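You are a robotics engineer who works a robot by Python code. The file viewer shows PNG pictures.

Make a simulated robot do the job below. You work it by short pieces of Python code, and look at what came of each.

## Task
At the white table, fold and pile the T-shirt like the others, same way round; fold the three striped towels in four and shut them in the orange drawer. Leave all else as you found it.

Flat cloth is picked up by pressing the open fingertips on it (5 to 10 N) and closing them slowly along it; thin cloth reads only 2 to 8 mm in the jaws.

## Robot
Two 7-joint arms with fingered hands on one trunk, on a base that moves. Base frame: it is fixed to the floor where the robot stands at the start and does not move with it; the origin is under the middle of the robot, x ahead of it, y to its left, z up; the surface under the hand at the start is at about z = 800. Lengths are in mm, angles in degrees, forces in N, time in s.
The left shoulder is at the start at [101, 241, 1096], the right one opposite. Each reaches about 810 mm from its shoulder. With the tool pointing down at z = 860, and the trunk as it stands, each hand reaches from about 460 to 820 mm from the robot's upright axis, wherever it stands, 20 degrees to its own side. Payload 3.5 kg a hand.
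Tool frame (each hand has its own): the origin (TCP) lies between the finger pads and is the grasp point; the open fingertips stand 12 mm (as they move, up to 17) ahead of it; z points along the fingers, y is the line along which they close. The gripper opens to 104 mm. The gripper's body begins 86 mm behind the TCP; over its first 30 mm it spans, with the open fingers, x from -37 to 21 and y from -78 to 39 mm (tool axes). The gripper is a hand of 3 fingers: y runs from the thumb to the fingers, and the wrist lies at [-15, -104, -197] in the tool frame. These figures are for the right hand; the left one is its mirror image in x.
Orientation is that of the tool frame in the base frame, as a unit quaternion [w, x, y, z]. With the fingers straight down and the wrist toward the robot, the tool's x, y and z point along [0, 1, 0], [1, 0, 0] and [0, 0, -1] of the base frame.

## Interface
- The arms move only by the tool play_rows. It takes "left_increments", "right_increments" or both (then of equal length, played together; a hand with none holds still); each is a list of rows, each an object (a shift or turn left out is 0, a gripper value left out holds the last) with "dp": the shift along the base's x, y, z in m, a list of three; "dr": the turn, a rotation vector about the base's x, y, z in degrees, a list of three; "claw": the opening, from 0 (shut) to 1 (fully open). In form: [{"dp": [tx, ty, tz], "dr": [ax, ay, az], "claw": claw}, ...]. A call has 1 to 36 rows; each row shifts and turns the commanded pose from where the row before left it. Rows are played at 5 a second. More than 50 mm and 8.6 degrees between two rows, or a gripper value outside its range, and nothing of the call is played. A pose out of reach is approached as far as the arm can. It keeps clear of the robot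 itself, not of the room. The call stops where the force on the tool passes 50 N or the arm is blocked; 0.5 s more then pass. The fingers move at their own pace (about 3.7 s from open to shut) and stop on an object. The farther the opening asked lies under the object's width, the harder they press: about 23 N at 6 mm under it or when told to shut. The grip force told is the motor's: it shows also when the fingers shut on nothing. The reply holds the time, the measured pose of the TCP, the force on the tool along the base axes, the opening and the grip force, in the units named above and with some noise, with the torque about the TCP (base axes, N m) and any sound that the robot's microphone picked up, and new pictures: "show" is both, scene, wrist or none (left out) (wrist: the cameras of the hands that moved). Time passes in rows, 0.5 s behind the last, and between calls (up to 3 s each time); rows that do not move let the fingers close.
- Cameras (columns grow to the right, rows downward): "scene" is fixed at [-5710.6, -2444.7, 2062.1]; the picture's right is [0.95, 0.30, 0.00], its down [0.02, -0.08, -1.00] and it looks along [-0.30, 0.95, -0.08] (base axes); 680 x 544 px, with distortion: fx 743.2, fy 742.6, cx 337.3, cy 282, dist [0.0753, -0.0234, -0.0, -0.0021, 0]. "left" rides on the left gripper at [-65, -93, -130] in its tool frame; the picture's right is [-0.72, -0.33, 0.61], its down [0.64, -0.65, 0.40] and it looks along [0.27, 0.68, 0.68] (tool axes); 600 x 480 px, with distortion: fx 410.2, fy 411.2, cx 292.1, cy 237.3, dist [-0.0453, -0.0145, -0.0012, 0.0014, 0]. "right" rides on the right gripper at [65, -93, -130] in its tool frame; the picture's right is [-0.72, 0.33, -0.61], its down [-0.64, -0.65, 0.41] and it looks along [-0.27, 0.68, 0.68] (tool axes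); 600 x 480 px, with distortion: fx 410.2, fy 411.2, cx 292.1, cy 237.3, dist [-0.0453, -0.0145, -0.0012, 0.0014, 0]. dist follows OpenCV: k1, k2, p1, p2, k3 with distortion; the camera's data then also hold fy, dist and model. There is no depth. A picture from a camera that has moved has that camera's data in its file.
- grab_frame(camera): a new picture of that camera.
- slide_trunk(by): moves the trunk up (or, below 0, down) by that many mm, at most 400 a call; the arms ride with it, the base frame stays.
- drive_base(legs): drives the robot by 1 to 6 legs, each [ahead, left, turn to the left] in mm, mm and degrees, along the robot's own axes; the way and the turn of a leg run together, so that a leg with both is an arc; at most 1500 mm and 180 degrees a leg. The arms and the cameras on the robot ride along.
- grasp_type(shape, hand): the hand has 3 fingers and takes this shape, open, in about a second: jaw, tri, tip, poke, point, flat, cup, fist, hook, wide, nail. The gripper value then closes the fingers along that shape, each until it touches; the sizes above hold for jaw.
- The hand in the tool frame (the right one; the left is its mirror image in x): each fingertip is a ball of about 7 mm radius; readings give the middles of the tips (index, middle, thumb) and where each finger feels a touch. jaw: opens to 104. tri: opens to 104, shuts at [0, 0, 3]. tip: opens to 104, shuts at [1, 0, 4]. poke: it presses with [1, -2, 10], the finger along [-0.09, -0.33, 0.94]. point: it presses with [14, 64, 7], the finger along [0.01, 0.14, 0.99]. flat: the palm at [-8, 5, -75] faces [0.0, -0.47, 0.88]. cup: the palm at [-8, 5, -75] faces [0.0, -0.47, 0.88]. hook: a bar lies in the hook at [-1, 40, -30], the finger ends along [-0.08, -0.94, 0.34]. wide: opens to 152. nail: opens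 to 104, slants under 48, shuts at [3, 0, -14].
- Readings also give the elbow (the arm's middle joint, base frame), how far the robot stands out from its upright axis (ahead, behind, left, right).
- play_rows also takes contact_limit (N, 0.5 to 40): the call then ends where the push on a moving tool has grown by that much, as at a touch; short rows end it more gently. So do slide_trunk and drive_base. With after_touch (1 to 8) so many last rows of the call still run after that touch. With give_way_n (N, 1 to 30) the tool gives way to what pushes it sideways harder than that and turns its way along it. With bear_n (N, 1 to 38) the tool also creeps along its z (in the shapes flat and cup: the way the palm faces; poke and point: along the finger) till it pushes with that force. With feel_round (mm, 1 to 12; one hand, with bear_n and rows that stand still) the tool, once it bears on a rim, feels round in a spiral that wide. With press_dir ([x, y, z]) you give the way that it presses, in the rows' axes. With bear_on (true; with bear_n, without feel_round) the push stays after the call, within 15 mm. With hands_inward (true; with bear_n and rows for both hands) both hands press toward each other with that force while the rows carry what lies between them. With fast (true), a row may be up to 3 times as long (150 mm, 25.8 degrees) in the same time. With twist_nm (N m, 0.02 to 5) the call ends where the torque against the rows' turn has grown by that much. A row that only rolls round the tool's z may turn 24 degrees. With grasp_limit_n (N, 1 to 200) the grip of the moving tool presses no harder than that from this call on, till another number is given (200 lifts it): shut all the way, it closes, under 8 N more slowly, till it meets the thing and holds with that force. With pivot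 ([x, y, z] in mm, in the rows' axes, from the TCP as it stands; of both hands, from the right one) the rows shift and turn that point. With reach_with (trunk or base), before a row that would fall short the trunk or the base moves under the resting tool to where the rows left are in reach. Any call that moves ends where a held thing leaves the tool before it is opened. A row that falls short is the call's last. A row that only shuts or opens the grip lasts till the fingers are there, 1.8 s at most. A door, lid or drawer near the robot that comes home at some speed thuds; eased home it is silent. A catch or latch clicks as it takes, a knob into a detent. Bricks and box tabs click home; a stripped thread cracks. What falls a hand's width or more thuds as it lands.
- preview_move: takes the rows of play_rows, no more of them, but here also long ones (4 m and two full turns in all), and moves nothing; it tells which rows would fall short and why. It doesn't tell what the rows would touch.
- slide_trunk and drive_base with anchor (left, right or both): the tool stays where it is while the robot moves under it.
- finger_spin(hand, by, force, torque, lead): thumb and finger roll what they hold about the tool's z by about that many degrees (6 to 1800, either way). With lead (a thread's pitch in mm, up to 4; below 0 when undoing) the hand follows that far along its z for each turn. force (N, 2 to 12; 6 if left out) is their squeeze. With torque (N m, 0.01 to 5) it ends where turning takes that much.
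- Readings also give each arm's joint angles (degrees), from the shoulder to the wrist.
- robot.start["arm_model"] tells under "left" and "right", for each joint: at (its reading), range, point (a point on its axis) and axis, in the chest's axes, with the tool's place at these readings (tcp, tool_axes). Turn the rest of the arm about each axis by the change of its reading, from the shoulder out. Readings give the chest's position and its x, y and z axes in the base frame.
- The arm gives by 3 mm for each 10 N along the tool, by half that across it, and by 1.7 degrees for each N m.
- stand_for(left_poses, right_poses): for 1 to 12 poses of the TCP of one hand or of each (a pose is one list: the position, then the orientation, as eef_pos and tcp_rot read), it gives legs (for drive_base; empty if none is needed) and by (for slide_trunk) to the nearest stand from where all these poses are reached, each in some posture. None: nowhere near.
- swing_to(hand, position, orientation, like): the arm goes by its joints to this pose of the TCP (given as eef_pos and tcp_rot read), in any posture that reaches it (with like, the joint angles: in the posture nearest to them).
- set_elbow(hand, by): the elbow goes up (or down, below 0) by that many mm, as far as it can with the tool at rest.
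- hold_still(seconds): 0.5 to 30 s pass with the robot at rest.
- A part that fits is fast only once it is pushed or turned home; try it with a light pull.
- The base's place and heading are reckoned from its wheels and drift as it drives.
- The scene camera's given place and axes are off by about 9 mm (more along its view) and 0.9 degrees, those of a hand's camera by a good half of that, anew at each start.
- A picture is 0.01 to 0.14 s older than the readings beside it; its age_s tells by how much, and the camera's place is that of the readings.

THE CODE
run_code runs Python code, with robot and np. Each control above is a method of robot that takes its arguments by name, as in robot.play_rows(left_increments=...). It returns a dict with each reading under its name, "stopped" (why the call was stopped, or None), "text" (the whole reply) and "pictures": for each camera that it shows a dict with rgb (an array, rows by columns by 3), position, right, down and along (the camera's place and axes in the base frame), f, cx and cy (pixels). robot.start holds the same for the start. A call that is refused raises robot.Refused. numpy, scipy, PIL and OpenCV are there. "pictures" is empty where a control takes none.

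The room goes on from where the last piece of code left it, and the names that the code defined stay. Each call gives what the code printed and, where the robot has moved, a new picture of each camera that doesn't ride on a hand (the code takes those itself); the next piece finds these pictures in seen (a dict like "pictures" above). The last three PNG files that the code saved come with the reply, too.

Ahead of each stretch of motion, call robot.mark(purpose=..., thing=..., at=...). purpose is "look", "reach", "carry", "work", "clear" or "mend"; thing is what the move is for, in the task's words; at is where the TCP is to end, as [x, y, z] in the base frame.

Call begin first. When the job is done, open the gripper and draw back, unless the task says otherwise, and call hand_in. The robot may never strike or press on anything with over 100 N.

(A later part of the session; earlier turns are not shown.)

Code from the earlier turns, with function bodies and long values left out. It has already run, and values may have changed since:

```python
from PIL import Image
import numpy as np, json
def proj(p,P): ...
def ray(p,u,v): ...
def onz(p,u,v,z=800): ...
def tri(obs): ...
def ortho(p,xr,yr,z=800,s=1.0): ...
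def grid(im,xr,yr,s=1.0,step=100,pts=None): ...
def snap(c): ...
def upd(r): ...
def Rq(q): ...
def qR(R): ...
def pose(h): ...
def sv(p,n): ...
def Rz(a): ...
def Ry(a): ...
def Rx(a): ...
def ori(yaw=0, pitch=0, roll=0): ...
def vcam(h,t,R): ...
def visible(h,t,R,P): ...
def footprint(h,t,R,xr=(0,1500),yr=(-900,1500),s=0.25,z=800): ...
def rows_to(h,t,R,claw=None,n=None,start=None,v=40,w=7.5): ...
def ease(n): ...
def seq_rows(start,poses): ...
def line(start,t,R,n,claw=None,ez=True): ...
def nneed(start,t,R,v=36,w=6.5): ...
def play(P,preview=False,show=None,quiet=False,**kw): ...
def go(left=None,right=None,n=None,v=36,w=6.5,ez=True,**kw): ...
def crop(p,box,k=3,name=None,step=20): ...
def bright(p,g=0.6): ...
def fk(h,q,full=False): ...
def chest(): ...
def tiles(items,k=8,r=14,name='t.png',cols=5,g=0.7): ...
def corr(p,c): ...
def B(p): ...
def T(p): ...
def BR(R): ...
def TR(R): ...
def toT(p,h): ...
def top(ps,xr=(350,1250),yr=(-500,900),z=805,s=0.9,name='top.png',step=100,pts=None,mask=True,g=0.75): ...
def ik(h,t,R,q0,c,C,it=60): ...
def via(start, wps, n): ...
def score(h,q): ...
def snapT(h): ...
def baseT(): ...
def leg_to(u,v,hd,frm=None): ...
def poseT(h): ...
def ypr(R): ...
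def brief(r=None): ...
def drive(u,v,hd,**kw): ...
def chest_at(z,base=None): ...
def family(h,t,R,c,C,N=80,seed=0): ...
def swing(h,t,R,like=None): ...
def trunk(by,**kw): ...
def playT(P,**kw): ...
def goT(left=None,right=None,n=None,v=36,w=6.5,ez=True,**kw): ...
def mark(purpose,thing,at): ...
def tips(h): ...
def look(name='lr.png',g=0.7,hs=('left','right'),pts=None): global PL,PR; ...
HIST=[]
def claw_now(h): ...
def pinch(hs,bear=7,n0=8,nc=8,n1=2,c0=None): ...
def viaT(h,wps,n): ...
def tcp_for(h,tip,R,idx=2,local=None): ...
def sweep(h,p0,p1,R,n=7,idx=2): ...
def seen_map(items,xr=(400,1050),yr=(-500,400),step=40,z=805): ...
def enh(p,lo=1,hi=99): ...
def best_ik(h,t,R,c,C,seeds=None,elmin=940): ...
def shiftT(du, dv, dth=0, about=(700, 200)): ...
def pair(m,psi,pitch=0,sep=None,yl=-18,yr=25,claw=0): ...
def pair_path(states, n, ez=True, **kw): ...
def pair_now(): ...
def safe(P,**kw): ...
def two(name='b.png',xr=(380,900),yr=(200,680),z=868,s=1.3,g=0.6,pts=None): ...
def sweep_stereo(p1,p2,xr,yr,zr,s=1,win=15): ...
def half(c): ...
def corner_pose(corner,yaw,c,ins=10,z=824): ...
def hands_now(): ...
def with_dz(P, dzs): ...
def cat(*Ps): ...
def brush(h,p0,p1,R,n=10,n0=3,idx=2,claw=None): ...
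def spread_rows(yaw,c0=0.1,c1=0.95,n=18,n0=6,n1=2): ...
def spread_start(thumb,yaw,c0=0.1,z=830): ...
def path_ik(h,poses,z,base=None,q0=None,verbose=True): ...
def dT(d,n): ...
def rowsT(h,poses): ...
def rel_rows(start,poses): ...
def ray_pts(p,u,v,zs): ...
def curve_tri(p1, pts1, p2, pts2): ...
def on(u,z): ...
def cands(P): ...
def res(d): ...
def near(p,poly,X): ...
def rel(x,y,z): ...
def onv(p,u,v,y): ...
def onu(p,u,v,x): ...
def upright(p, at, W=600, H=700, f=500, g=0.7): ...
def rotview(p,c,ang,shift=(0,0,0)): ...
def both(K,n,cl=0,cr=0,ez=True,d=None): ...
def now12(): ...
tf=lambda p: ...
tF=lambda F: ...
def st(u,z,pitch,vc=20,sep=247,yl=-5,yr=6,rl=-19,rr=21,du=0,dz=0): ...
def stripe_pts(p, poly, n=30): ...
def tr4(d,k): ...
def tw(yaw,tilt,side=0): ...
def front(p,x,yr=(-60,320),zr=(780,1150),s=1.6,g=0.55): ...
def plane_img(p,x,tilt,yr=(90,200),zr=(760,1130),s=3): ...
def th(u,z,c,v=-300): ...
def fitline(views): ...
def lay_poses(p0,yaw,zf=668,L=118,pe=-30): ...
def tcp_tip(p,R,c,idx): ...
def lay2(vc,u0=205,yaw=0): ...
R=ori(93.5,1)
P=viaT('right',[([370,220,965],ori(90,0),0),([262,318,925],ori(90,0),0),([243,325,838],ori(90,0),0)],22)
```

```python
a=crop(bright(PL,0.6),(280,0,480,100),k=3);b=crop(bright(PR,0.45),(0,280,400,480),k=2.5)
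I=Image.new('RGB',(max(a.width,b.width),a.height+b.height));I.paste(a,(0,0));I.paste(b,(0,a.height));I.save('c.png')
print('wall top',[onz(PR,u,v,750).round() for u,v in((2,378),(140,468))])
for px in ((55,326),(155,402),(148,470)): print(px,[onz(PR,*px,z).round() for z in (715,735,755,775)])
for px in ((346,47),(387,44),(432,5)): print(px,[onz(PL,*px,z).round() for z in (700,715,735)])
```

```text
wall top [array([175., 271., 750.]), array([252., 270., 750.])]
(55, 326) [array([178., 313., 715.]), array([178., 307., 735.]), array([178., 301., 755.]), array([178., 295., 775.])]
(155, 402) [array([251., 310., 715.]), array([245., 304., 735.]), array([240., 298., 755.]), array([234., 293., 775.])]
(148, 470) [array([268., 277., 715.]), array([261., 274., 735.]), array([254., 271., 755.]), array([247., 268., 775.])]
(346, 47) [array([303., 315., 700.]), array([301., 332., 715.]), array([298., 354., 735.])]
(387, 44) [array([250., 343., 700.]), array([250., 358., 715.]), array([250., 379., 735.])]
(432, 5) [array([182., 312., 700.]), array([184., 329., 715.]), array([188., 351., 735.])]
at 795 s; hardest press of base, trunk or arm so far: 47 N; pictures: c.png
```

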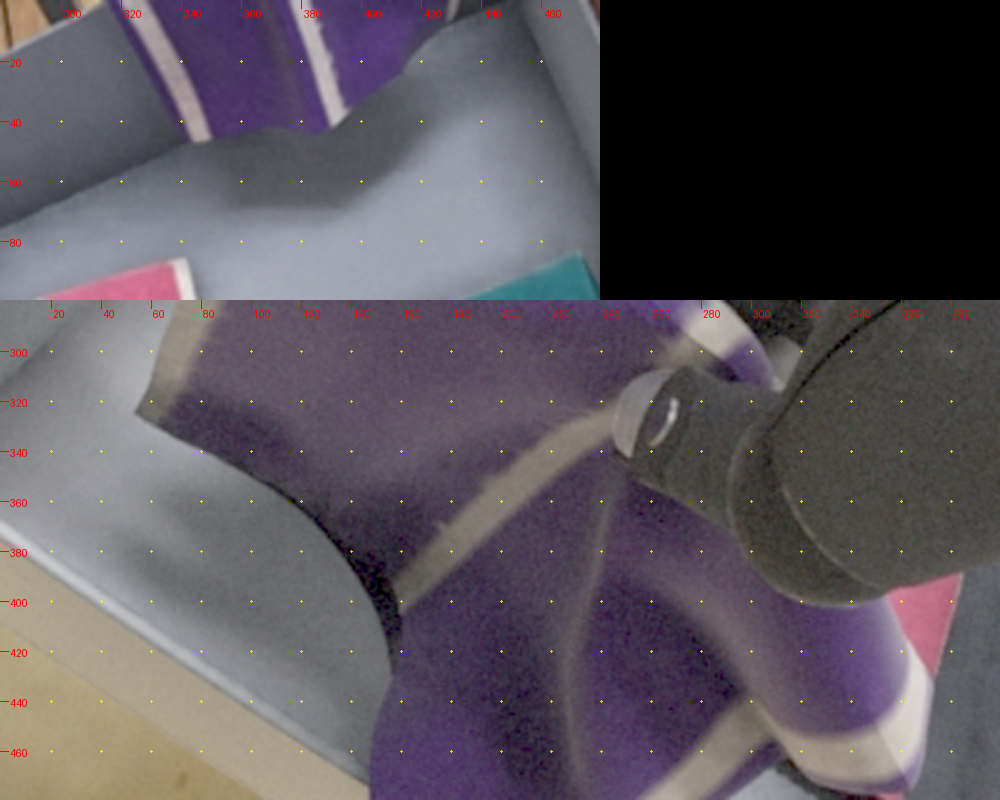

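```python
P=viaT('right',[([243,352,832],ori(90,0),0),([243,350,810],ori(90,0),0),([243,305,806],ori(90,0),0)],12)
r=safe({'right':P})
look('lr.png',0.6)
```

```text
left [316.9 739.5 968.2] ypr [-69.8 -12.   -6.9] F [-0.4  0.6  0.2] w 84.4 gf 0.1 q [-26, 137, 36, 52, -28, 96, 103] elb [  66.  730. 1144.]
right [243.1 304.9 805.4] ypr [89.7 -0.1 -0.2] F [-0.2  0.9 -0.2] w 7.8 gf 22.9 q [109, 35, -89, 122, 86, -54, 6] elb [249. -79. 997.]
t 797.4 base [-197.4  256.5    7.3] trunk [-101.0, 653.0] chest [ -79.8  273.5 1007.2] tilt 19.8 out [630.0, 240.0, 530.0, 450.0]
   right joints allow a turn about the tool's z of [150.0, -180.0]
   hardest press of base, trunk or arm so far 47 N
   stops so far 2
at 798 s; hardest press of base, trunk or arm so far: 47 N; pictures: scene, lr.png
```

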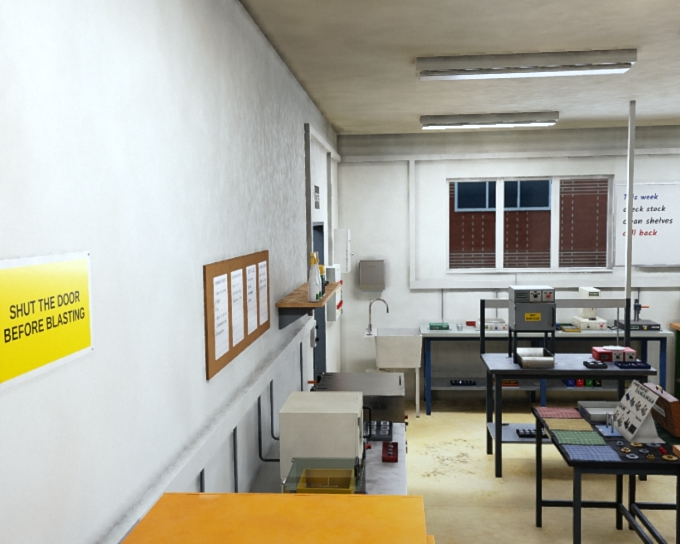

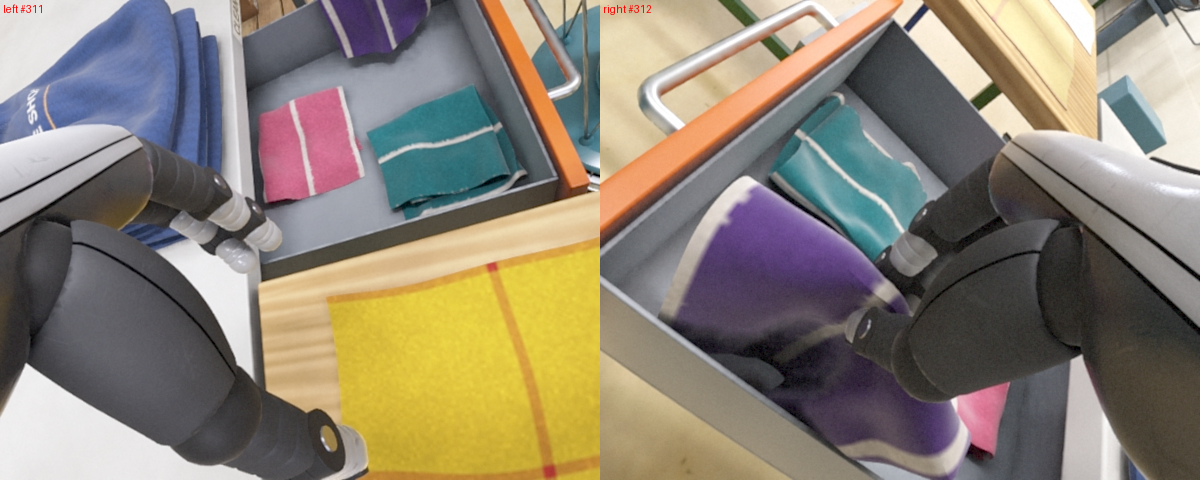

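```python
W=[([243,302,790],ori(90,-6),0),([243,316,775],ori(90,-12),0),([243,361,749],ori(90,-18),0),([243,392,715],ori(90,-22),0),([243,409,689],ori(90,-24),0)]
P=viaT('right',W,22)
path_ik('right',[p[:2] for p in P[3::4]]+[P[-1][:2]],1007)
r=safe({'right':P})
look('lr.png',0.6)
two('b.png',xr=(130,380),yr=(250,500),z=670,s=2.4,g=0.6)
```

```text
[243. 302. 793.] [90. -5. -0.] err 0 [109.  32. -91. 120.  86. -57.   7.] [ 256.  -65. 1002.]
[243. 315. 775.] [ 90. -12.   0.] err 0 [110.  24. -93. 115.  86. -62.   9.] [ 267.  -26. 1005.]
[243. 353. 754.] [ 90. -17.   0.] err 0 [110.  13. -96. 105.  86. -65.  10.] [ 273.   33. 1001.]
[243. 384. 726.] [ 90. -21.   0.] err 0 [107.   4. -98.  95.  85. -66.   9.] [270.  80. 989.]
[243. 403. 699.] [ 90. -23.   0.] err 0 [ 105.   -2. -101.   87.   85.  -66.    7.] [263. 110. 974.]
[243. 409. 689.] [ 90. -24.   0.] err 0 [ 104.   -4. -101.   85.   84.  -66.    7.] [259. 120. 969.]
left [317.  739.5 968. ] ypr [-69.8 -12.   -6.9] F [-0.8  0.9  0.3] w 84.4 gf 0.1 q [-27, 137, 36, 52, -28, 96, 103] elb [  66.  730. 1144.]
right [242.4 409.  688.4] ypr [ 89.9 -23.9   0.3] F [-0.1 -0.1  0. ] w 7.8 gf 22.8 q [102, -3, -99, 85, 82, -68, 6] elb [258. 117. 958.]
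t 802.5 base [-197.4  256.5    7.3] trunk [-101.0, 653.0] chest [ -79.8  273.5 1007.5] tilt 19.7 out [640.0, 240.0, 530.0, 300.0]
   right joints allow a turn about the tool's z of [90.0, -60.0]
   hardest press of base, trunk or arm so far 47 N
   stops so far 2
at 804 s; hardest press of base, trunk or arm so far: 47 N; pictures: scene, lr.png, b.png
```

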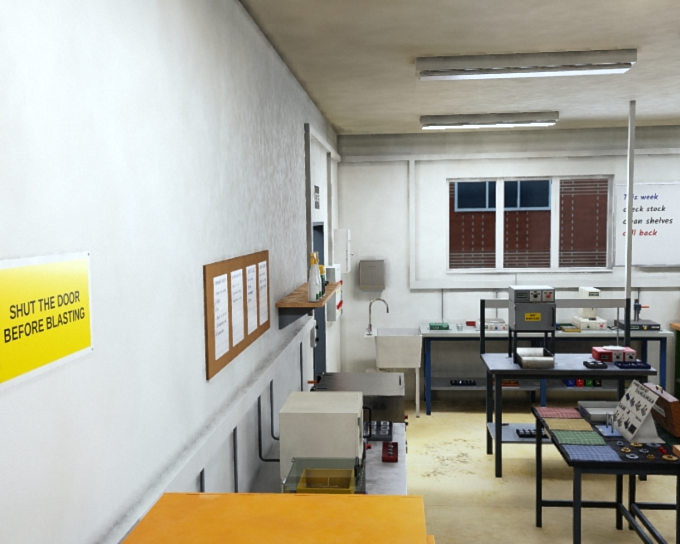

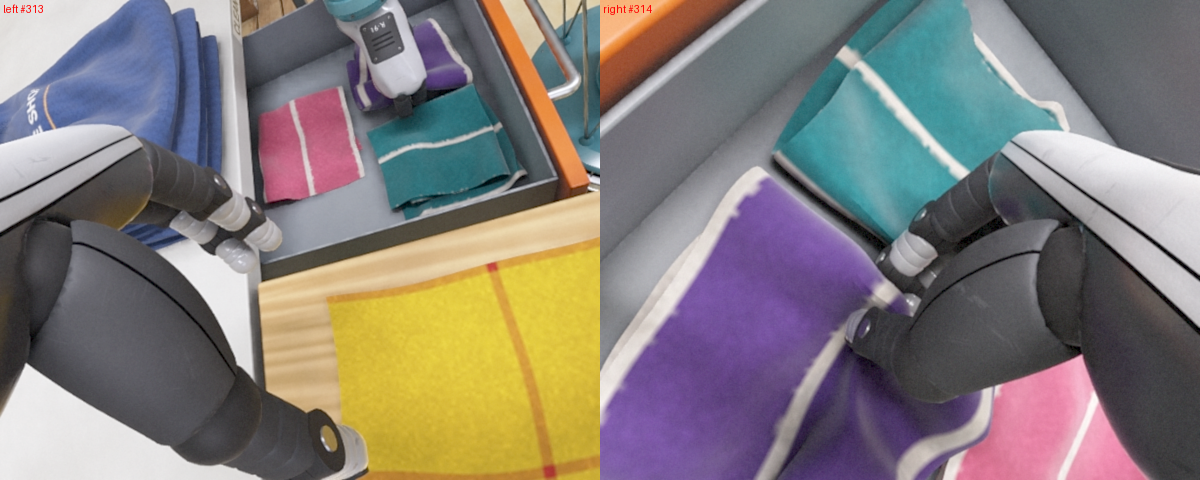

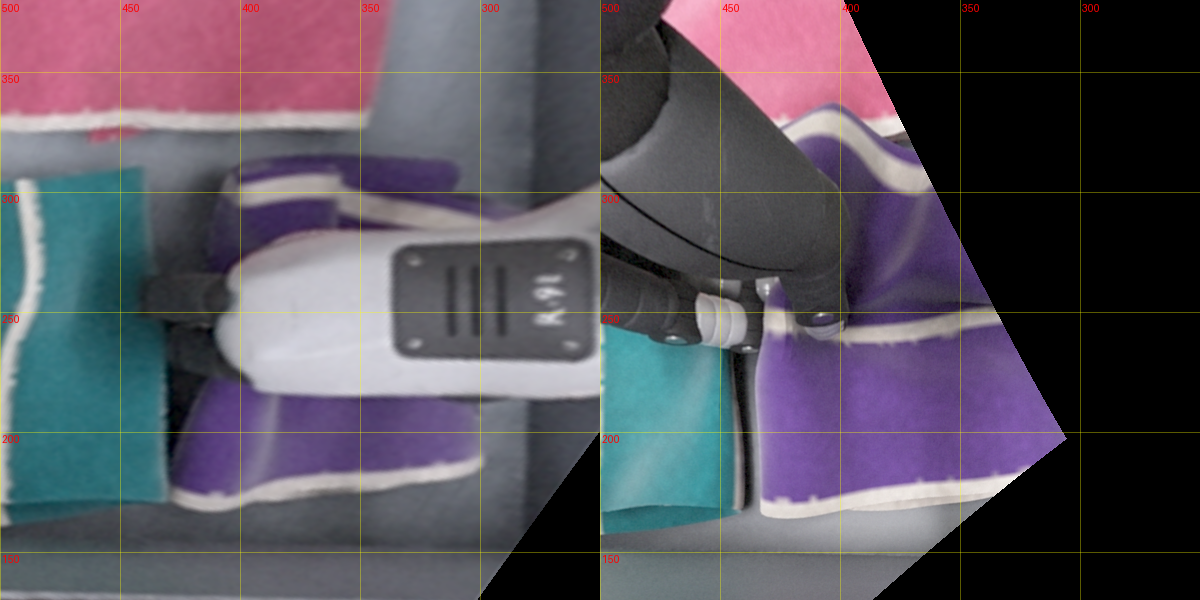

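```python
mark('clear','purple striped towel',[240,400,790])
r=upd(robot.play_rows(right_increments=[dict(claw=0.26)]))
W=[([243,424,699],ori(90,-15),0.26),([243,442,712],ori(90,-5),0.26),([242,438,745],ori(88,-3),0.35),([235,390,800],ori(75,-10),0.6)]
r=safe({'right':viaT('right',W,15)})
look('lr.png',0.6)
two('b.png',xr=(130,380),yr=(250,500),z=670,s=2.4,g=0.6)
```

```text
left [316.8 739.4 968.3] ypr [-69.8 -12.   -6.9] F [-1.   0.5  0.7] w 84.4 gf 0.0 q [-26, 137, 36, 52, -28, 96, 103] elb [  66.  730. 1144.]
right [235.8 390.2 799.9] ypr [ 75.2 -10.   -0. ] F [ 0.3  0.7 -0.4] w 61.1 gf 0.0 q [107, 11, -85, 108, 76, -71, 30] elb [271.  44. 989.]
t 809.2 base [-197.4  256.5    7.3] trunk [-101.0, 653.0] chest [ -79.6  273.5 1006.9] tilt 19.8 out [630.0, 240.0, 530.0, 330.0]
   right joints allow a turn about the tool's z of [110.0, -120.0]
   hardest press of base, trunk or arm so far 47 N
   stops so far 2
at 809 s; hardest press of base, trunk or arm so far: 47 N; pictures: scene, lr.png, b.png
```

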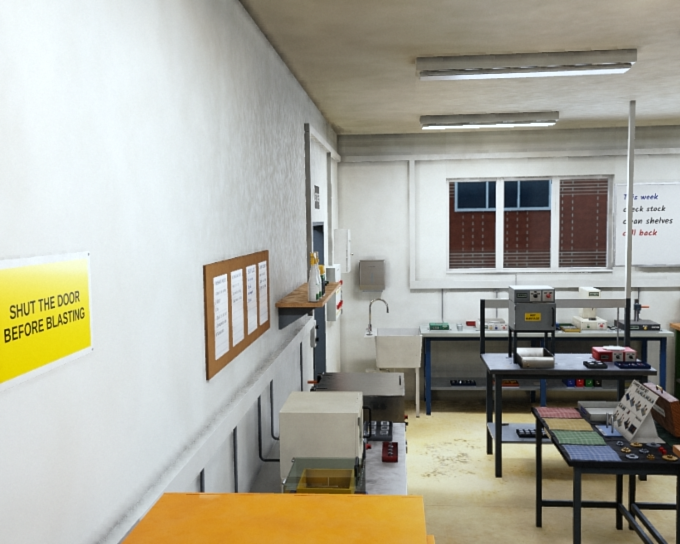

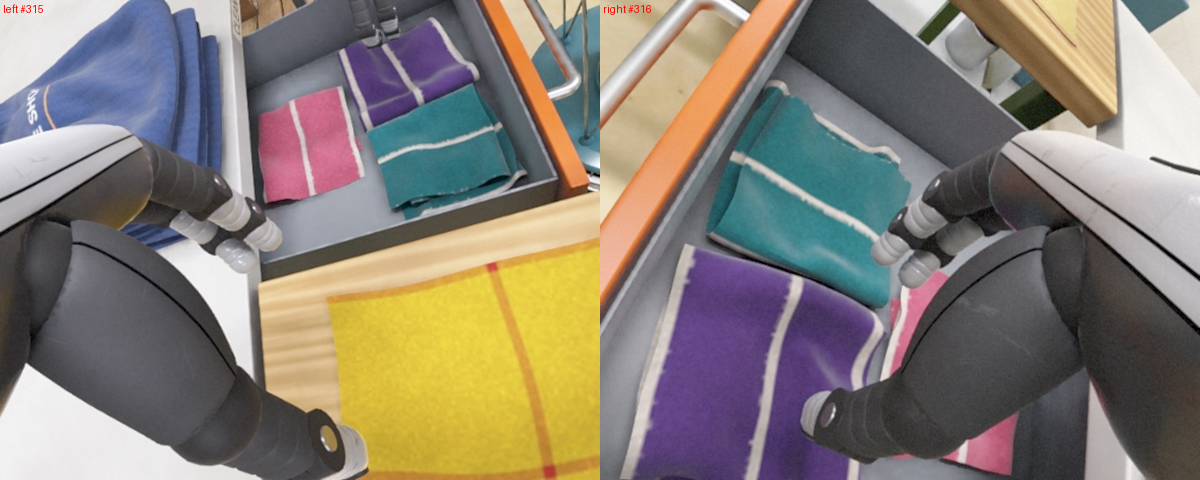

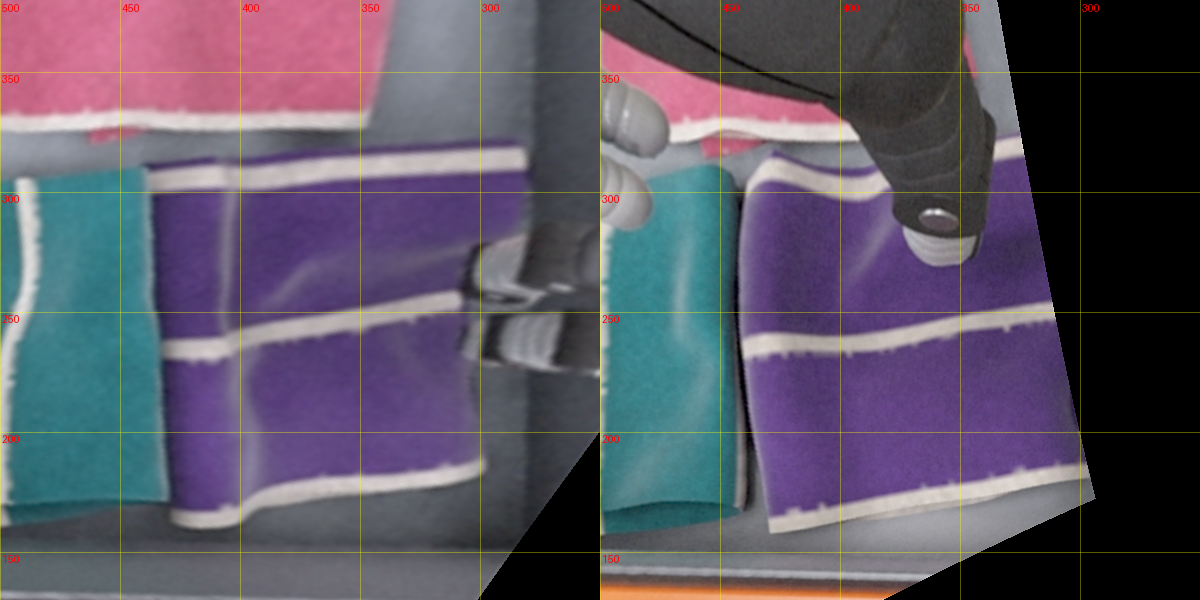

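```python
b=np.array([-330,262,7.3]);d=b-baseT();d[2]=0
t,R=poseT('right');t1=t+d
Rp=ori(22,76)
P=via((t1,R),[([70,385,800],ori(50,25),0),([62,385,770],ori(30,62),0),([80,395,747],Rp,0)],20)
q=path_ik('right',[p[:2] for p in P[1::2]]+[([u,395,747],Rp) for u in (150,220,290,360,415)],1007,base=b)
# bar as now seen
print([onz(HIST[312],u,v,747).round() for u,v in((50,85),(205,8))],[onz(HIST[310],u,v,747).round() for u,v in((12,142),(180,48))])
```

```text
[ 98. 394. 801.] [71. -5. -1.] err 0 [106.  14. -86. 115.  68. -69.  40.] [140.  34. 986.]
[ 91. 392. 802.] [66.  3. -2.] err 0 [104.  17. -87. 124.  56. -69.  52.] [139.  18. 977.]
[ 83. 389. 802.] [60. 11. -2.] err 0 [101.  19. -89. 132.  39. -72.  65.] [136.   8. 959.]
[ 74. 386. 801.] [53. 21. -1.] err 0 [ 95.  19. -93. 140.  20. -80.  77.] [130.   7. 930.]
[ 65. 383. 798.] [47. 32. -1.] err 11 [  91.   14. -102.  141.   -2.  -91.   85.] [124.  31. 902.]
[ 59. 381. 791.] [42. 43. -2.] err 2 [  86.   10. -113.  141.  -25. -102.   89.] [112.  47. 872.]
[ 57. 382. 781.] [36. 53. -2.] err 0 [  81.    6. -122.  134.  -43. -110.   91.] [ 97.  66. 847.]
[ 63. 385. 769.] [30. 63. -0.] err 0 [  75.    4. -125.  124.  -56. -112.   93.] [ 77.  74. 818.]
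[ 72. 390. 757.] [26. 70. -1.] err 0 [  69.    3. -124.  113.  -66. -112.   94.] [ 58.  79. 796.]
[ 80. 395. 747.] [22. 76. -0.] err 0 [  66.    1. -124.  104.  -71. -112.   96.] [ 43.  86. 782.]
[150 395 747] [22. 76. -0.] err 0 [  71.    5. -120.  100.  -65. -105.  105.] [ 67.  68. 804.]
[220 395 747] [22. 76. -0.] err 0 [  75.    7. -116.   92.  -60.  -96.  114.] [ 83.  59. 824.]
[290 395 747] [22. 76. -0.] err 0 [  79.    7. -114.   82.  -57.  -88.  122.] [ 93.  61. 839.]
[360 395 747] [22. 76. -0.] err 0 [  81.    5. -113.   66.  -56.  -78.  133.] [ 98.  77. 849.]
[415 395 747] [22. 76. -0.] err 0 [  81.   -1. -113.   47.  -57.  -69.  144.] [ 93. 107. 852.]
[array([ 94., 371., 747.]), array([101., 535., 747.])] [array([ 95., 369., 747.]), array([103., 537., 747.])]
at 809 s; hardest press of base, trunk or arm so far: 47 N; pictures: none, as the robot has not moved
```

```python
b=np.array([-345,275,7.3]);d=b-baseT();d[2]=0
t,R=poseT('right');t1=t+d
Rp=ori(20,65)
P=via((t1,R),[([72,412,795],ori(48,24),0),([66,416,765],ori(28,54),0),([72,420,745],Rp,0)],17)
q=path_ik('right',[p[:2] for p in P[1::3]]+[([u,420,745],Rp) for u in (72,150,290,360,415)],1007,base=b)
```

```text
[ 85. 409. 800.] [71. -4. -1.] err 0 [106.  14. -86. 115.  67. -69.  40.] [125.  48. 986.]
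[ 80. 411. 800.] [61.  8. -2.] err 0 [103.  17. -89. 127.  45. -70.  62.] [123.  31. 969.]
[ 72. 412. 795.] [48. 24. -0.] err 0 [ 94.  16. -95. 136.  14. -83.  81.] [114.  34. 921.]
[ 66. 413. 782.] [38. 41. -2.] err 0 [  85.    9. -109.  135.  -20. -101.   89.] [ 95.  70. 869.]
[ 66. 416. 763.] [27. 55. -0.] err 0 [  78.    1. -119.  123.  -43. -112.   94.] [ 69. 104. 832.]
[ 72. 420. 745.] [20. 65.  0.] err 0 [  67.   -1. -119.  108.  -59. -112.   93.] [ 33. 110. 790.]
[ 72 420 745] [20. 65.  0.] err 0 [  67.   -1. -119.  108.  -59. -112.   93.] [ 33. 110. 790.]
[150 420 745] [20. 65.  0.] err 0 [  73.    5. -114.  104.  -52. -102.  101.] [ 59.  86. 814.]
[290 420 745] [20. 65.  0.] err 0 [  81.    8. -108.   86.  -45.  -81.  115.] [ 85.  75. 850.]
[360 420 745] [20. 65.  0.] err 0 [  83.    5. -107.   70.  -44.  -70.  123.] [ 90.  89. 862.]
[415 420 745] [20. 65.  0.] err 0 [  84.   -0. -107.   53.  -46.  -60.  132.] [ 88. 116. 868.]
at 809 s; hardest press of base, trunk or arm so far: 47 N; pictures: none, as the robot has not moved
```

```python
mark('reach','orange drawer',[72,420,745])
r=drive(*b)
look('lr0.png',0.6)
P=viaT('right',[([70,412,797],ori(48,24),0),([64,416,767],ori(28,54),0),([70,420,745],Rp,0)],17)
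r=safe({'right':P})
look('lr.png',0.7)
```

```text
left [174.6 756.4 968.3] ypr [-70.3 -12.   -6.9] F [-0.2  0.5  0.5] w 84.4 gf 0.1 q [-26, 137, 36, 52, -28, 96, 103] elb [ -76.  748. 1144.]
right [ 91.7 407.7 799.7] ypr [ 74.9 -10.1   0. ] F [-0.1 -0.1 -0.2] w 61.1 gf 0.1 q [107, 11, -85, 108, 76, -71, 30] elb [126.  62. 989.]
t 811.0 base [-341.7  275.9    6.6] trunk [-101.0, 653.0] chest [-224.4  292.6 1006.9] tilt 19.8 out [640.0, 240.0, 530.0, 330.0]
   hardest press of base, trunk or arm so far 47 N
   stops so far 2
NOT PLAYED: right hand would fall short: row 9, 10, 11, 12, 13, 14, 15, 16, 17 (row 9: the arm would meet the robot's body; short by 3.0 mm and 5.0 degrees; the last pose is in reach with the trunk moved by 50.0 mm; with reach_with the robot looks for a place from which the rows are in reach)
right fingertips at the last pose, as now bent (base frame): [[-3.0, 427.0, 778.0], [6.0, 412.0, 778.0], [-28.0, 403.0, 709.0]]
Traceback (most recent call last):
  File "code273", line 5, in <module>
    r=safe({'right':P})
  File "code50", line 28, in safe
    if 'every row' not in r['text']: print('NOT PLAYED:',r['text']);raise RuntimeError('out of reach')
                                                                    ^^^^^^^^^^^^^^^^^^^^^^^^^^^^^^^^^^
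RuntimeError: out of reach
at 811 s; hardest press of base, trunk or arm so far: 47 N; pictures: scene, lr0.png
```

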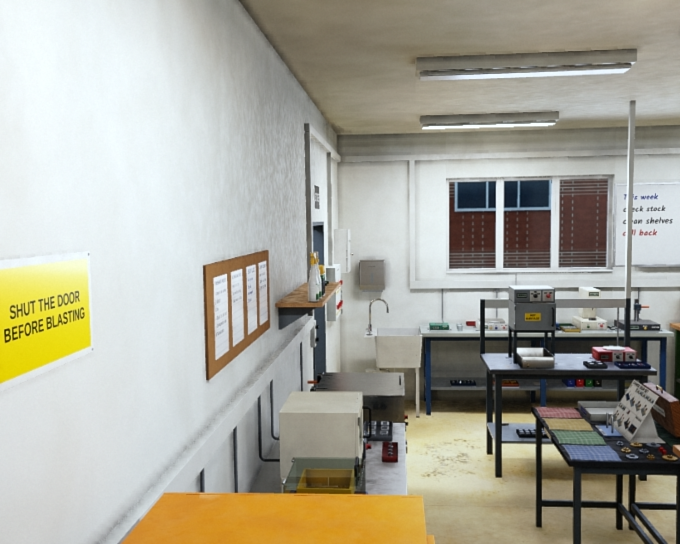

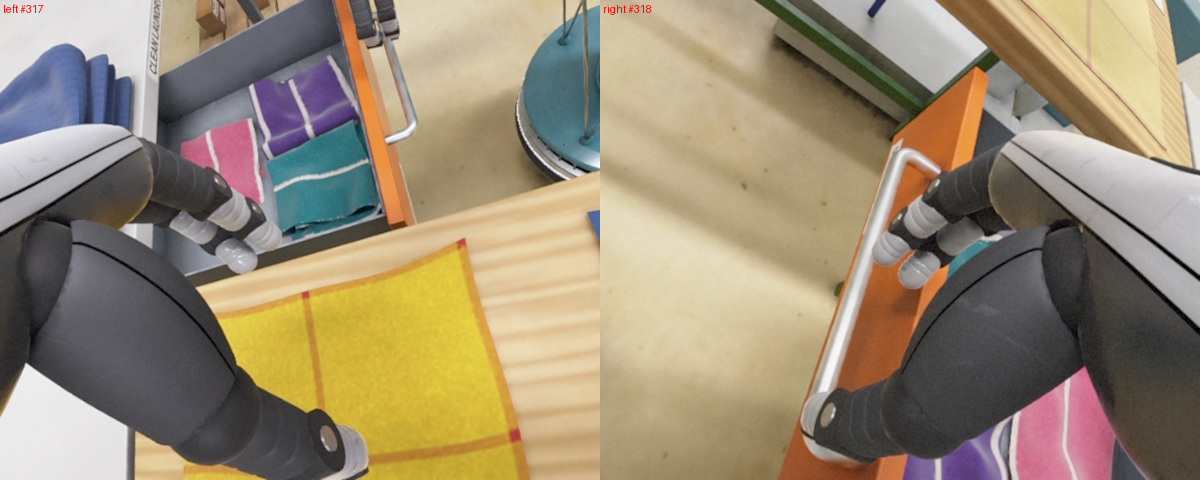

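```python
import io,contextlib
print('bar',[onz(PR,u,v,747).round() for u,v in((225,385),(297,160))],[onz(PL,u,v,747).round() for u,v in((392,50),(412,122))])
print(tri([(PL,413,127),(PR,299,155)]))
for (y0,p0) in ((50,40),(55,50),(60,35),(45,30)):
    R0=ori(y0,p0)
    P=viaT('right',[([72,410,790],ori((75+y0)/2,p0*.4),0),([72,420,746],R0,0)],12)
    P2=line(P[-1],[400,430,745],ori(30,60),20,0,False)
    with contextlib.redirect_stdout(io.StringIO()): r=playT({'right':P+P2},preview=True)
    print(y0,p0,r['text'][:250].split('\n')[0])
```

```text
bar [array([102., 385., 747.]), array([105., 533., 747.])] [array([103., 422., 747.]), array([108., 526., 747.])]
(array([106.9, 535.3, 749.5]), [array([ 2.1, -0.1]), array([2.5, 1.9])])
50 40 every row is in reach
55 50 every row is in reach
60 35 every row is in reach
45 30 every row is in reach
at 811 s; hardest press of base, trunk or arm so far: 47 N; pictures: scene
```

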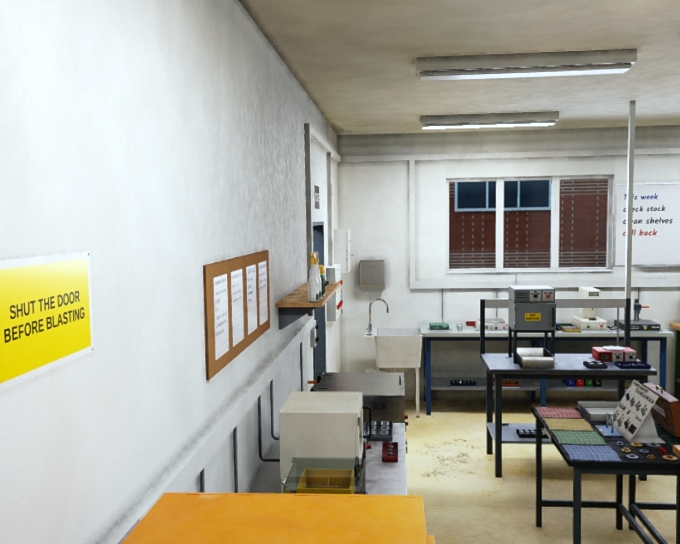

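```python
R0=ori(45,40)
P=viaT('right',[([66,416,792],ori(60,14),0),([58,428,765],ori(50,32),0),([66,438,748],R0,0)],14)
r=safe({'right':P});print(tips('right'))
look('lr.png',0.7)
```

```text
NOT PLAYED: right hand would fall short: row 10, 11 (row 10: the arm would meet the robot's body; short by 7.0 mm and 4.0 degrees; another posture of the arm reaches the last pose; with reach_with the robot looks for a place from which the rows are in reach)
right fingertips at the last pose, as now bent (base frame): [[-12.0, 457.0, 770.0], [2.0, 448.0, 770.0], [-39.0, 404.0, 721.0]]
Traceback (most recent call last):
  File "code275", line 3, in <module>
    r=safe({'right':P});print(tips('right'))
  File "code50", line 28, in safe
    if 'every row' not in r['text']: print('NOT PLAYED:',r['text']);raise RuntimeError('out of reach')
                                                                    ^^^^^^^^^^^^^^^^^^^^^^^^^^^^^^^^^^
RuntimeError: out of reach
at 811 s; hardest press of base, trunk or arm so far: 47 N; pictures: scene
```

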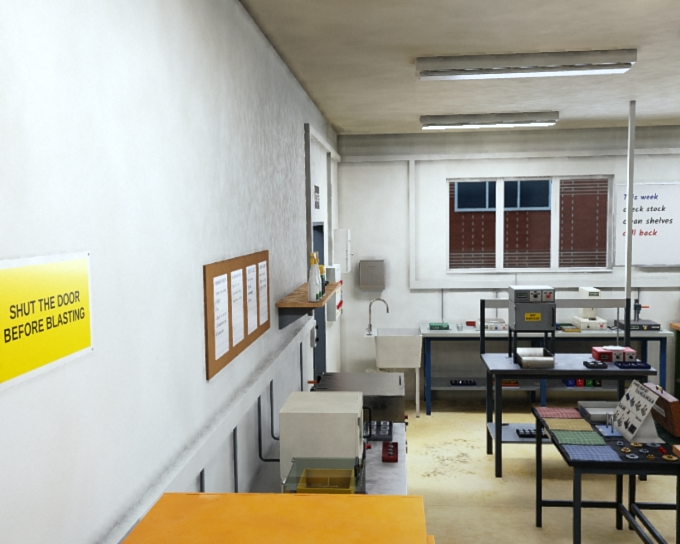

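```python
R0=ori(55,30)
P=viaT('right',[([68,412,792],ori(66,8),0),([62,420,766],ori(59,23),0),([68,426,749],R0,0)],13)
r=safe({'right':P});print(tips('right'))
look('lr.png',0.7)
```

```text
left [174.2 756.4 968.4] ypr [-70.3 -12.   -6.9] F [-0.5  0.7  0.3] w 84.4 gf 0.1 q [-26, 137, 36, 52, -28, 96, 103] elb [ -76.  748. 1144.]
right [ 67.2 425.7 749. ] ypr [54.9 30.1 -0.1] F [-0.3  0.2  0.5] w 0.0 gf 3.3 q [78, 21, -95, 132, -5, -68, 71] elb [ 76.   4. 844.]
t 814.1 base [-342.1  275.9    6.6] trunk [-101.0, 653.0] chest [-225.1  292.6 1007.5] tilt 19.7 out [630.0, 240.0, 530.0, 380.0]
   right joints allow a turn about the tool's z of [20.0, -270.0]
   hardest press of base, trunk or arm so far 47 N
   stops so far 2
[[ 64.6 433.8 746.9]
 [ 76.7 421.8 746.1]
 [ 66.2 422.8 744.4]]
at 814 s; hardest press of base, trunk or arm so far: 47 N; pictures: scene, lr.png
```

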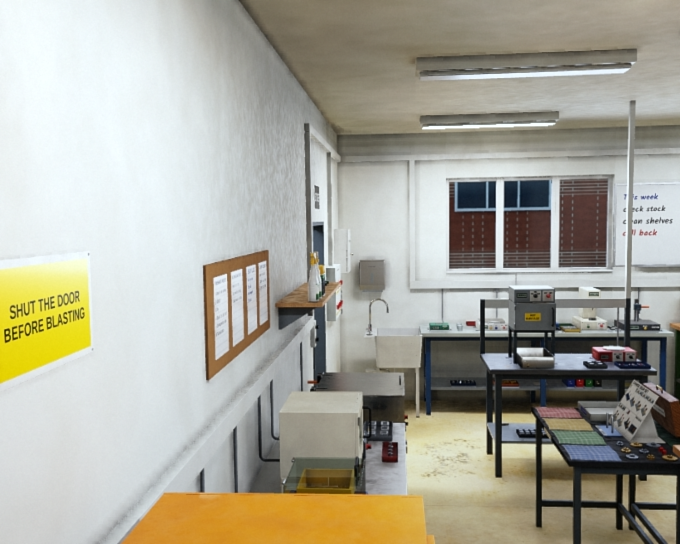

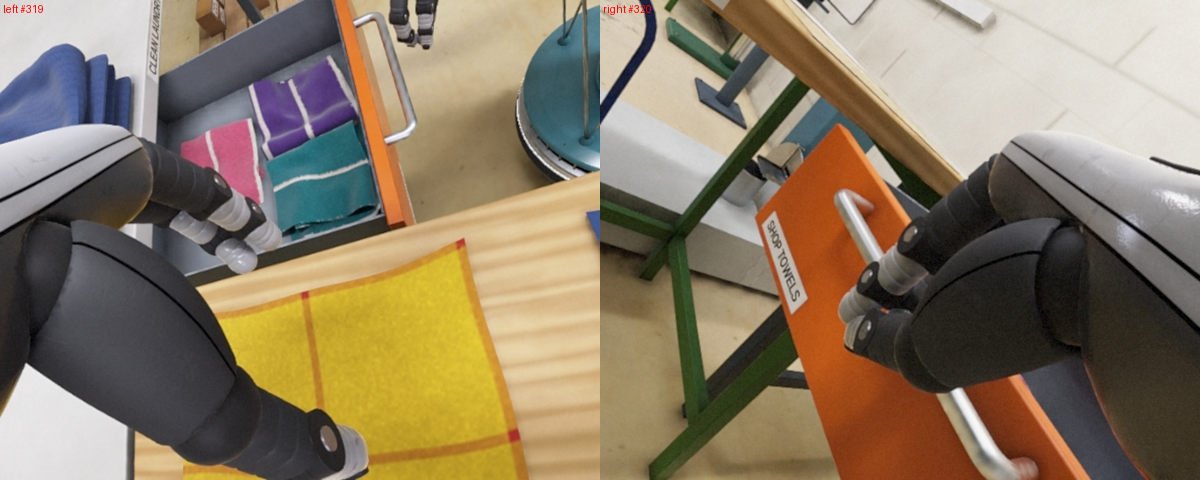

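```python
a=crop(bright(PL,0.6),(170,40,400,260),k=3,step=0);b=crop(bright(HIST[315],0.6),(240,5,540,225),k=3,step=0)
I=Image.new('RGB',(a.width+b.width,max(a.height,b.height)));I.paste(a,(0,0));I.paste(b,(a.width,0));I.save('c.png')
print(tri([(PL,413,127),(PR,243,198)]),tri([(PL,378,16),(PR,392,467)]))
Rm=ori(35,52)
P=viaT('right',[([150,425,750],ori(48,37),0),([260,424,748],ori(40,47),0),([362,423,747],Rm,0)],26)
path_ik('right',[p[:2] for p in P[1::4]]+[P[-1][:2],([400,423,747],Rm)],1007)
for p in P[::5]+[P[-1]]: print((p[0]+p[1].apply([-11,3,4])).round(1))
with contextlib.redirect_stdout(io.StringIO()): r=playT({'right':P+[([400,423,747],Rm,0)]},preview=True)
print(r['text'][:200])
```

```text
(array([107.9, 534.9, 749.4]), [array([0.6, 0.2]), array([0.9, 0.3])]) (array([104.4, 362.2, 748.1]), [array([0.4, 0.4]), array([1.8, 0.3])])
[ 82. 426. 749.] [54. 31. -0.] err 0 [ 77.  21. -95. 131.  -6. -67.  72.] [ 77.   0. 845.]
[121. 425. 750.] [50. 35. -0.] err 0 [ 77.  23. -93. 126. -10. -62.  74.] [ 75.  -8. 845.]
[172. 425. 750.] [46. 39. -0.] err 0 [ 75.  23. -91. 119. -15. -57.  77.] [ 72. -12. 842.]
[229. 424. 749.] [42. 44. -0.] err 0 [ 74.  23. -87. 109. -23. -50.  83.] [ 68.  -9. 834.]
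[283. 424. 748.] [39. 48. -0.] err 0 [ 72.  20. -84.  98. -30. -44.  88.] [ 68.   3. 829.]
[329. 423. 747.] [37. 50. -0.] err 0 [ 73.  17. -81.  87. -35. -39.  93.] [ 70.  19. 829.]
[362. 423. 747.] [35. 52.  0.] err 0 [ 73.  14. -79.  79. -41. -35.  98.] [ 71.  35. 828.]
[362. 423. 747.] [35. 52.  0.] err 0 [ 73.  14. -79.  79. -41. -35.  98.] [ 71.  35. 828.]
[400 423 747] [35. 52.  0.] err 0 [ 74.  10. -76.  68. -45. -27. 103.] [ 77.  55. 836.]
[ 85.5 423.  747.2]
[132.8 421.9 748.3]
[197.5 420.4 748.5]
[267.7 418.8 747.5]
[329.7 417.7 747. ]
[372.4 416.9 746.9]
[372.4 416.9 746.9]
every row is in reach
right fingertips at the last pose, as now bent (base frame): [[303.0, 496.0, 747.0], [315.0, 483.0, 746.0], [305.0, 486.0, 742.0]]
at 814 s; hardest press of base, trunk or arm so far: 47 N; pictures: scene, c.png
```

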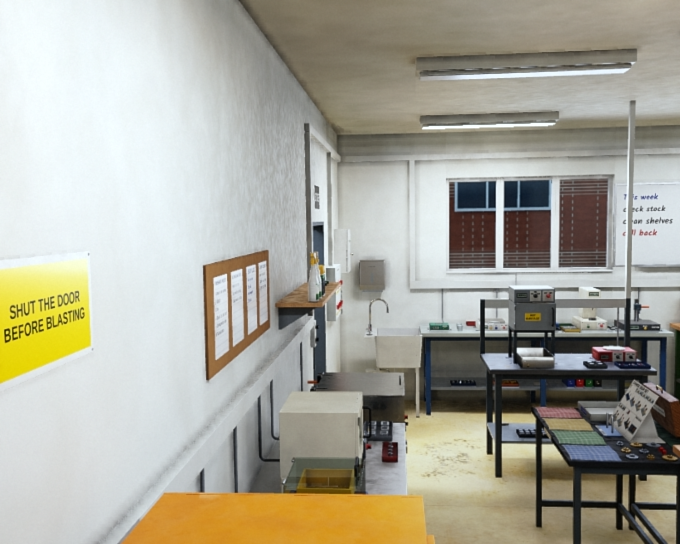

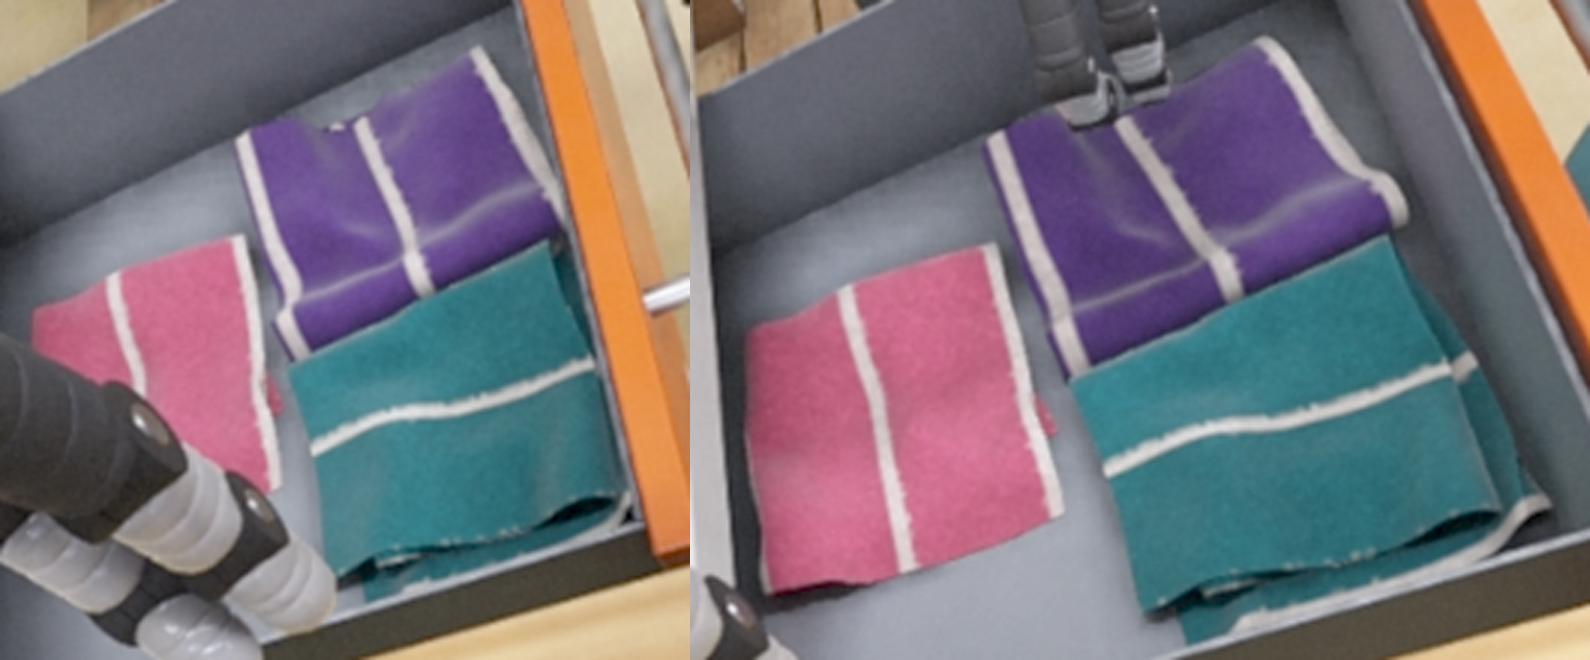

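```python
mark('work','orange drawer',[385,423,748])
P=viaT('right',[([150,425,751],ori(48,37),0),([260,424,749.5],ori(40,47),0),([362,423,748.5],Rm,0)],32)
r=safe({'right':P});print(tips('right'))
look('lr.png',0.7)
```

```text
left [174.  756.3 968.5] ypr [-70.3 -12.   -6.9] F [-0.5  0.5  0.4] w 84.4 gf 0.0 q [-26, 137, 36, 52, -28, 96, 103] elb [ -76.  748. 1144.]
right [360.3 423.5 748.2] ypr [34.8 52.   0.3] F [-4.3  0.2 -1.1] w 0.0 gf 3.4 q [73, 15, -78, 80, -40, -35, 98] elb [ 70.  34. 828.]
t 820.9 base [-342.1  275.9    6.6] trunk [-101.0, 653.0] chest [-225.3  292.6 1007.4] tilt 19.7 out [740.0, 240.0, 530.0, 360.0]
   right_touch [None, [-12.6, 2.1, 5.7], None]
   right joints allow a turn about the tool's z of [160.0, -320.0]
   hardest press of base, trunk or arm so far 47 N
   stops so far 2
[[360.8 430.8 748.7]
 [366.5 415.6 746.1]
 [358.2 421.7 740.8]]
at 821 s; hardest press of base, trunk or arm so far: 47 N; pictures: scene, lr.png
```

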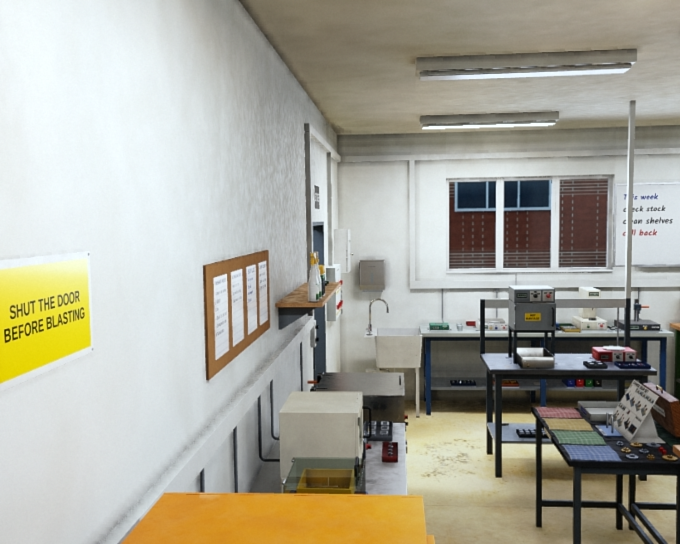

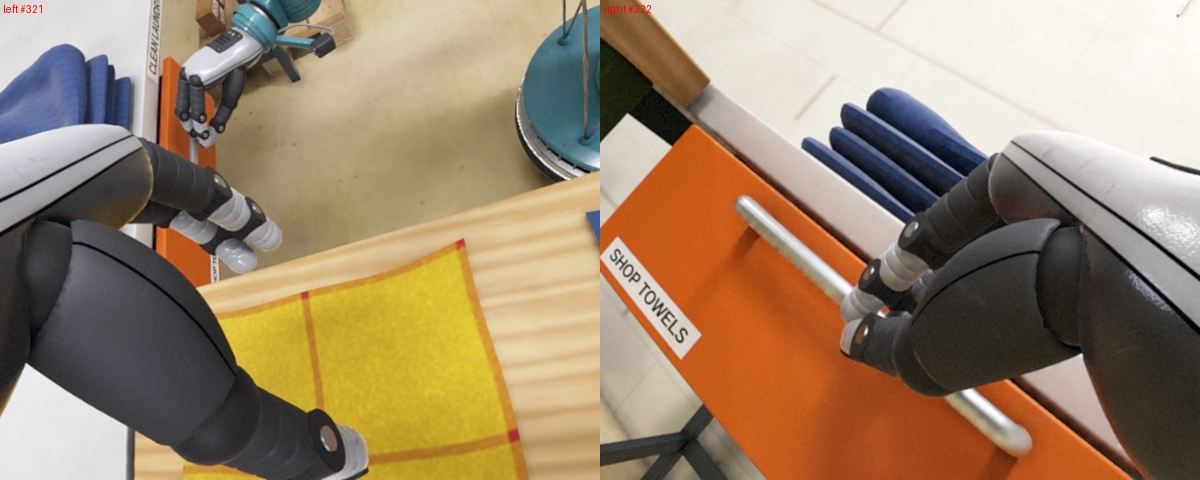

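```python
r=upd(robot.play_rows(right_increments=dT([40,-0.5,0.5],14),contact_limit=8));brief(r);print(tips('right'));print(r['text'][-500:])
look('lr.png',0.7)
```

```text
STOPPED stopped in row 13 (right hand): the force on the tool changed by as much as was asked; the commanded pose now lies on the row's line, as far along as the tool got
left [174.  756.3 968.5] ypr [-70.3 -12.   -6.9] F [-0.4  0.4  0.7] w 84.4 gf 0.1 q [-26, 137, 36, 52, -28, 96, 103] elb [ -76.  748. 1144.]
right [389.8 423.5 750. ] ypr [35.1 52.1  0.1] F [-3.4 -0.6 -0.6] w 0.0 gf 3.2 q [74, 12, -76, 72, -43, -29, 100] elb [ 74.  49. 833.]
t 824.0 base [-342.1  275.9    6.6] trunk [-102.0, 653.0] chest [-225.3  292.6 1007.4] tilt 19.7 out [770.0, 240.0, 530.0, 350.0]
   right_touch [None, [-12.3, 1.5, 5.5], None]
   right joints allow a turn about the tool's z of [150.0, -130.0]
   heard click
   hardest press of base, trunk or arm so far 47 N
   stops so far 2
   stopped in row 13 (right hand) the force on the tool changed by as much as was asked; the commanded pose now lies on the row's line, as far along as the tool got
[[390.3 430.8 750.5]
 [396.  415.6 747.9]
 [387.8 421.7 742.6]]
unk travel left (down, up): [-102.0, 653.0]
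robot x, y, heading: [-385.7, 178.2, 19.5]
stands out: [770.0, 240.0, 530.0, 350.0]
chest position: [-275.6, 220.6, 1007.4]
chest axes: [[0.8858, 0.3186, -0.3376], [-0.3384, 0.941, 0.0001], [0.3177, 0.1142, 0.9413]]
heard: click
hardest press of base, trunk or arm so far: 47 N
stops so far: 2
stopped in row 13 (right hand): the force on the tool changed by as much as was asked; the commanded pose now lies on the row's line, as far along as the tool got
at 824 s; hardest press of base, trunk or arm so far: 47 N; pictures: scene, lr.png
```

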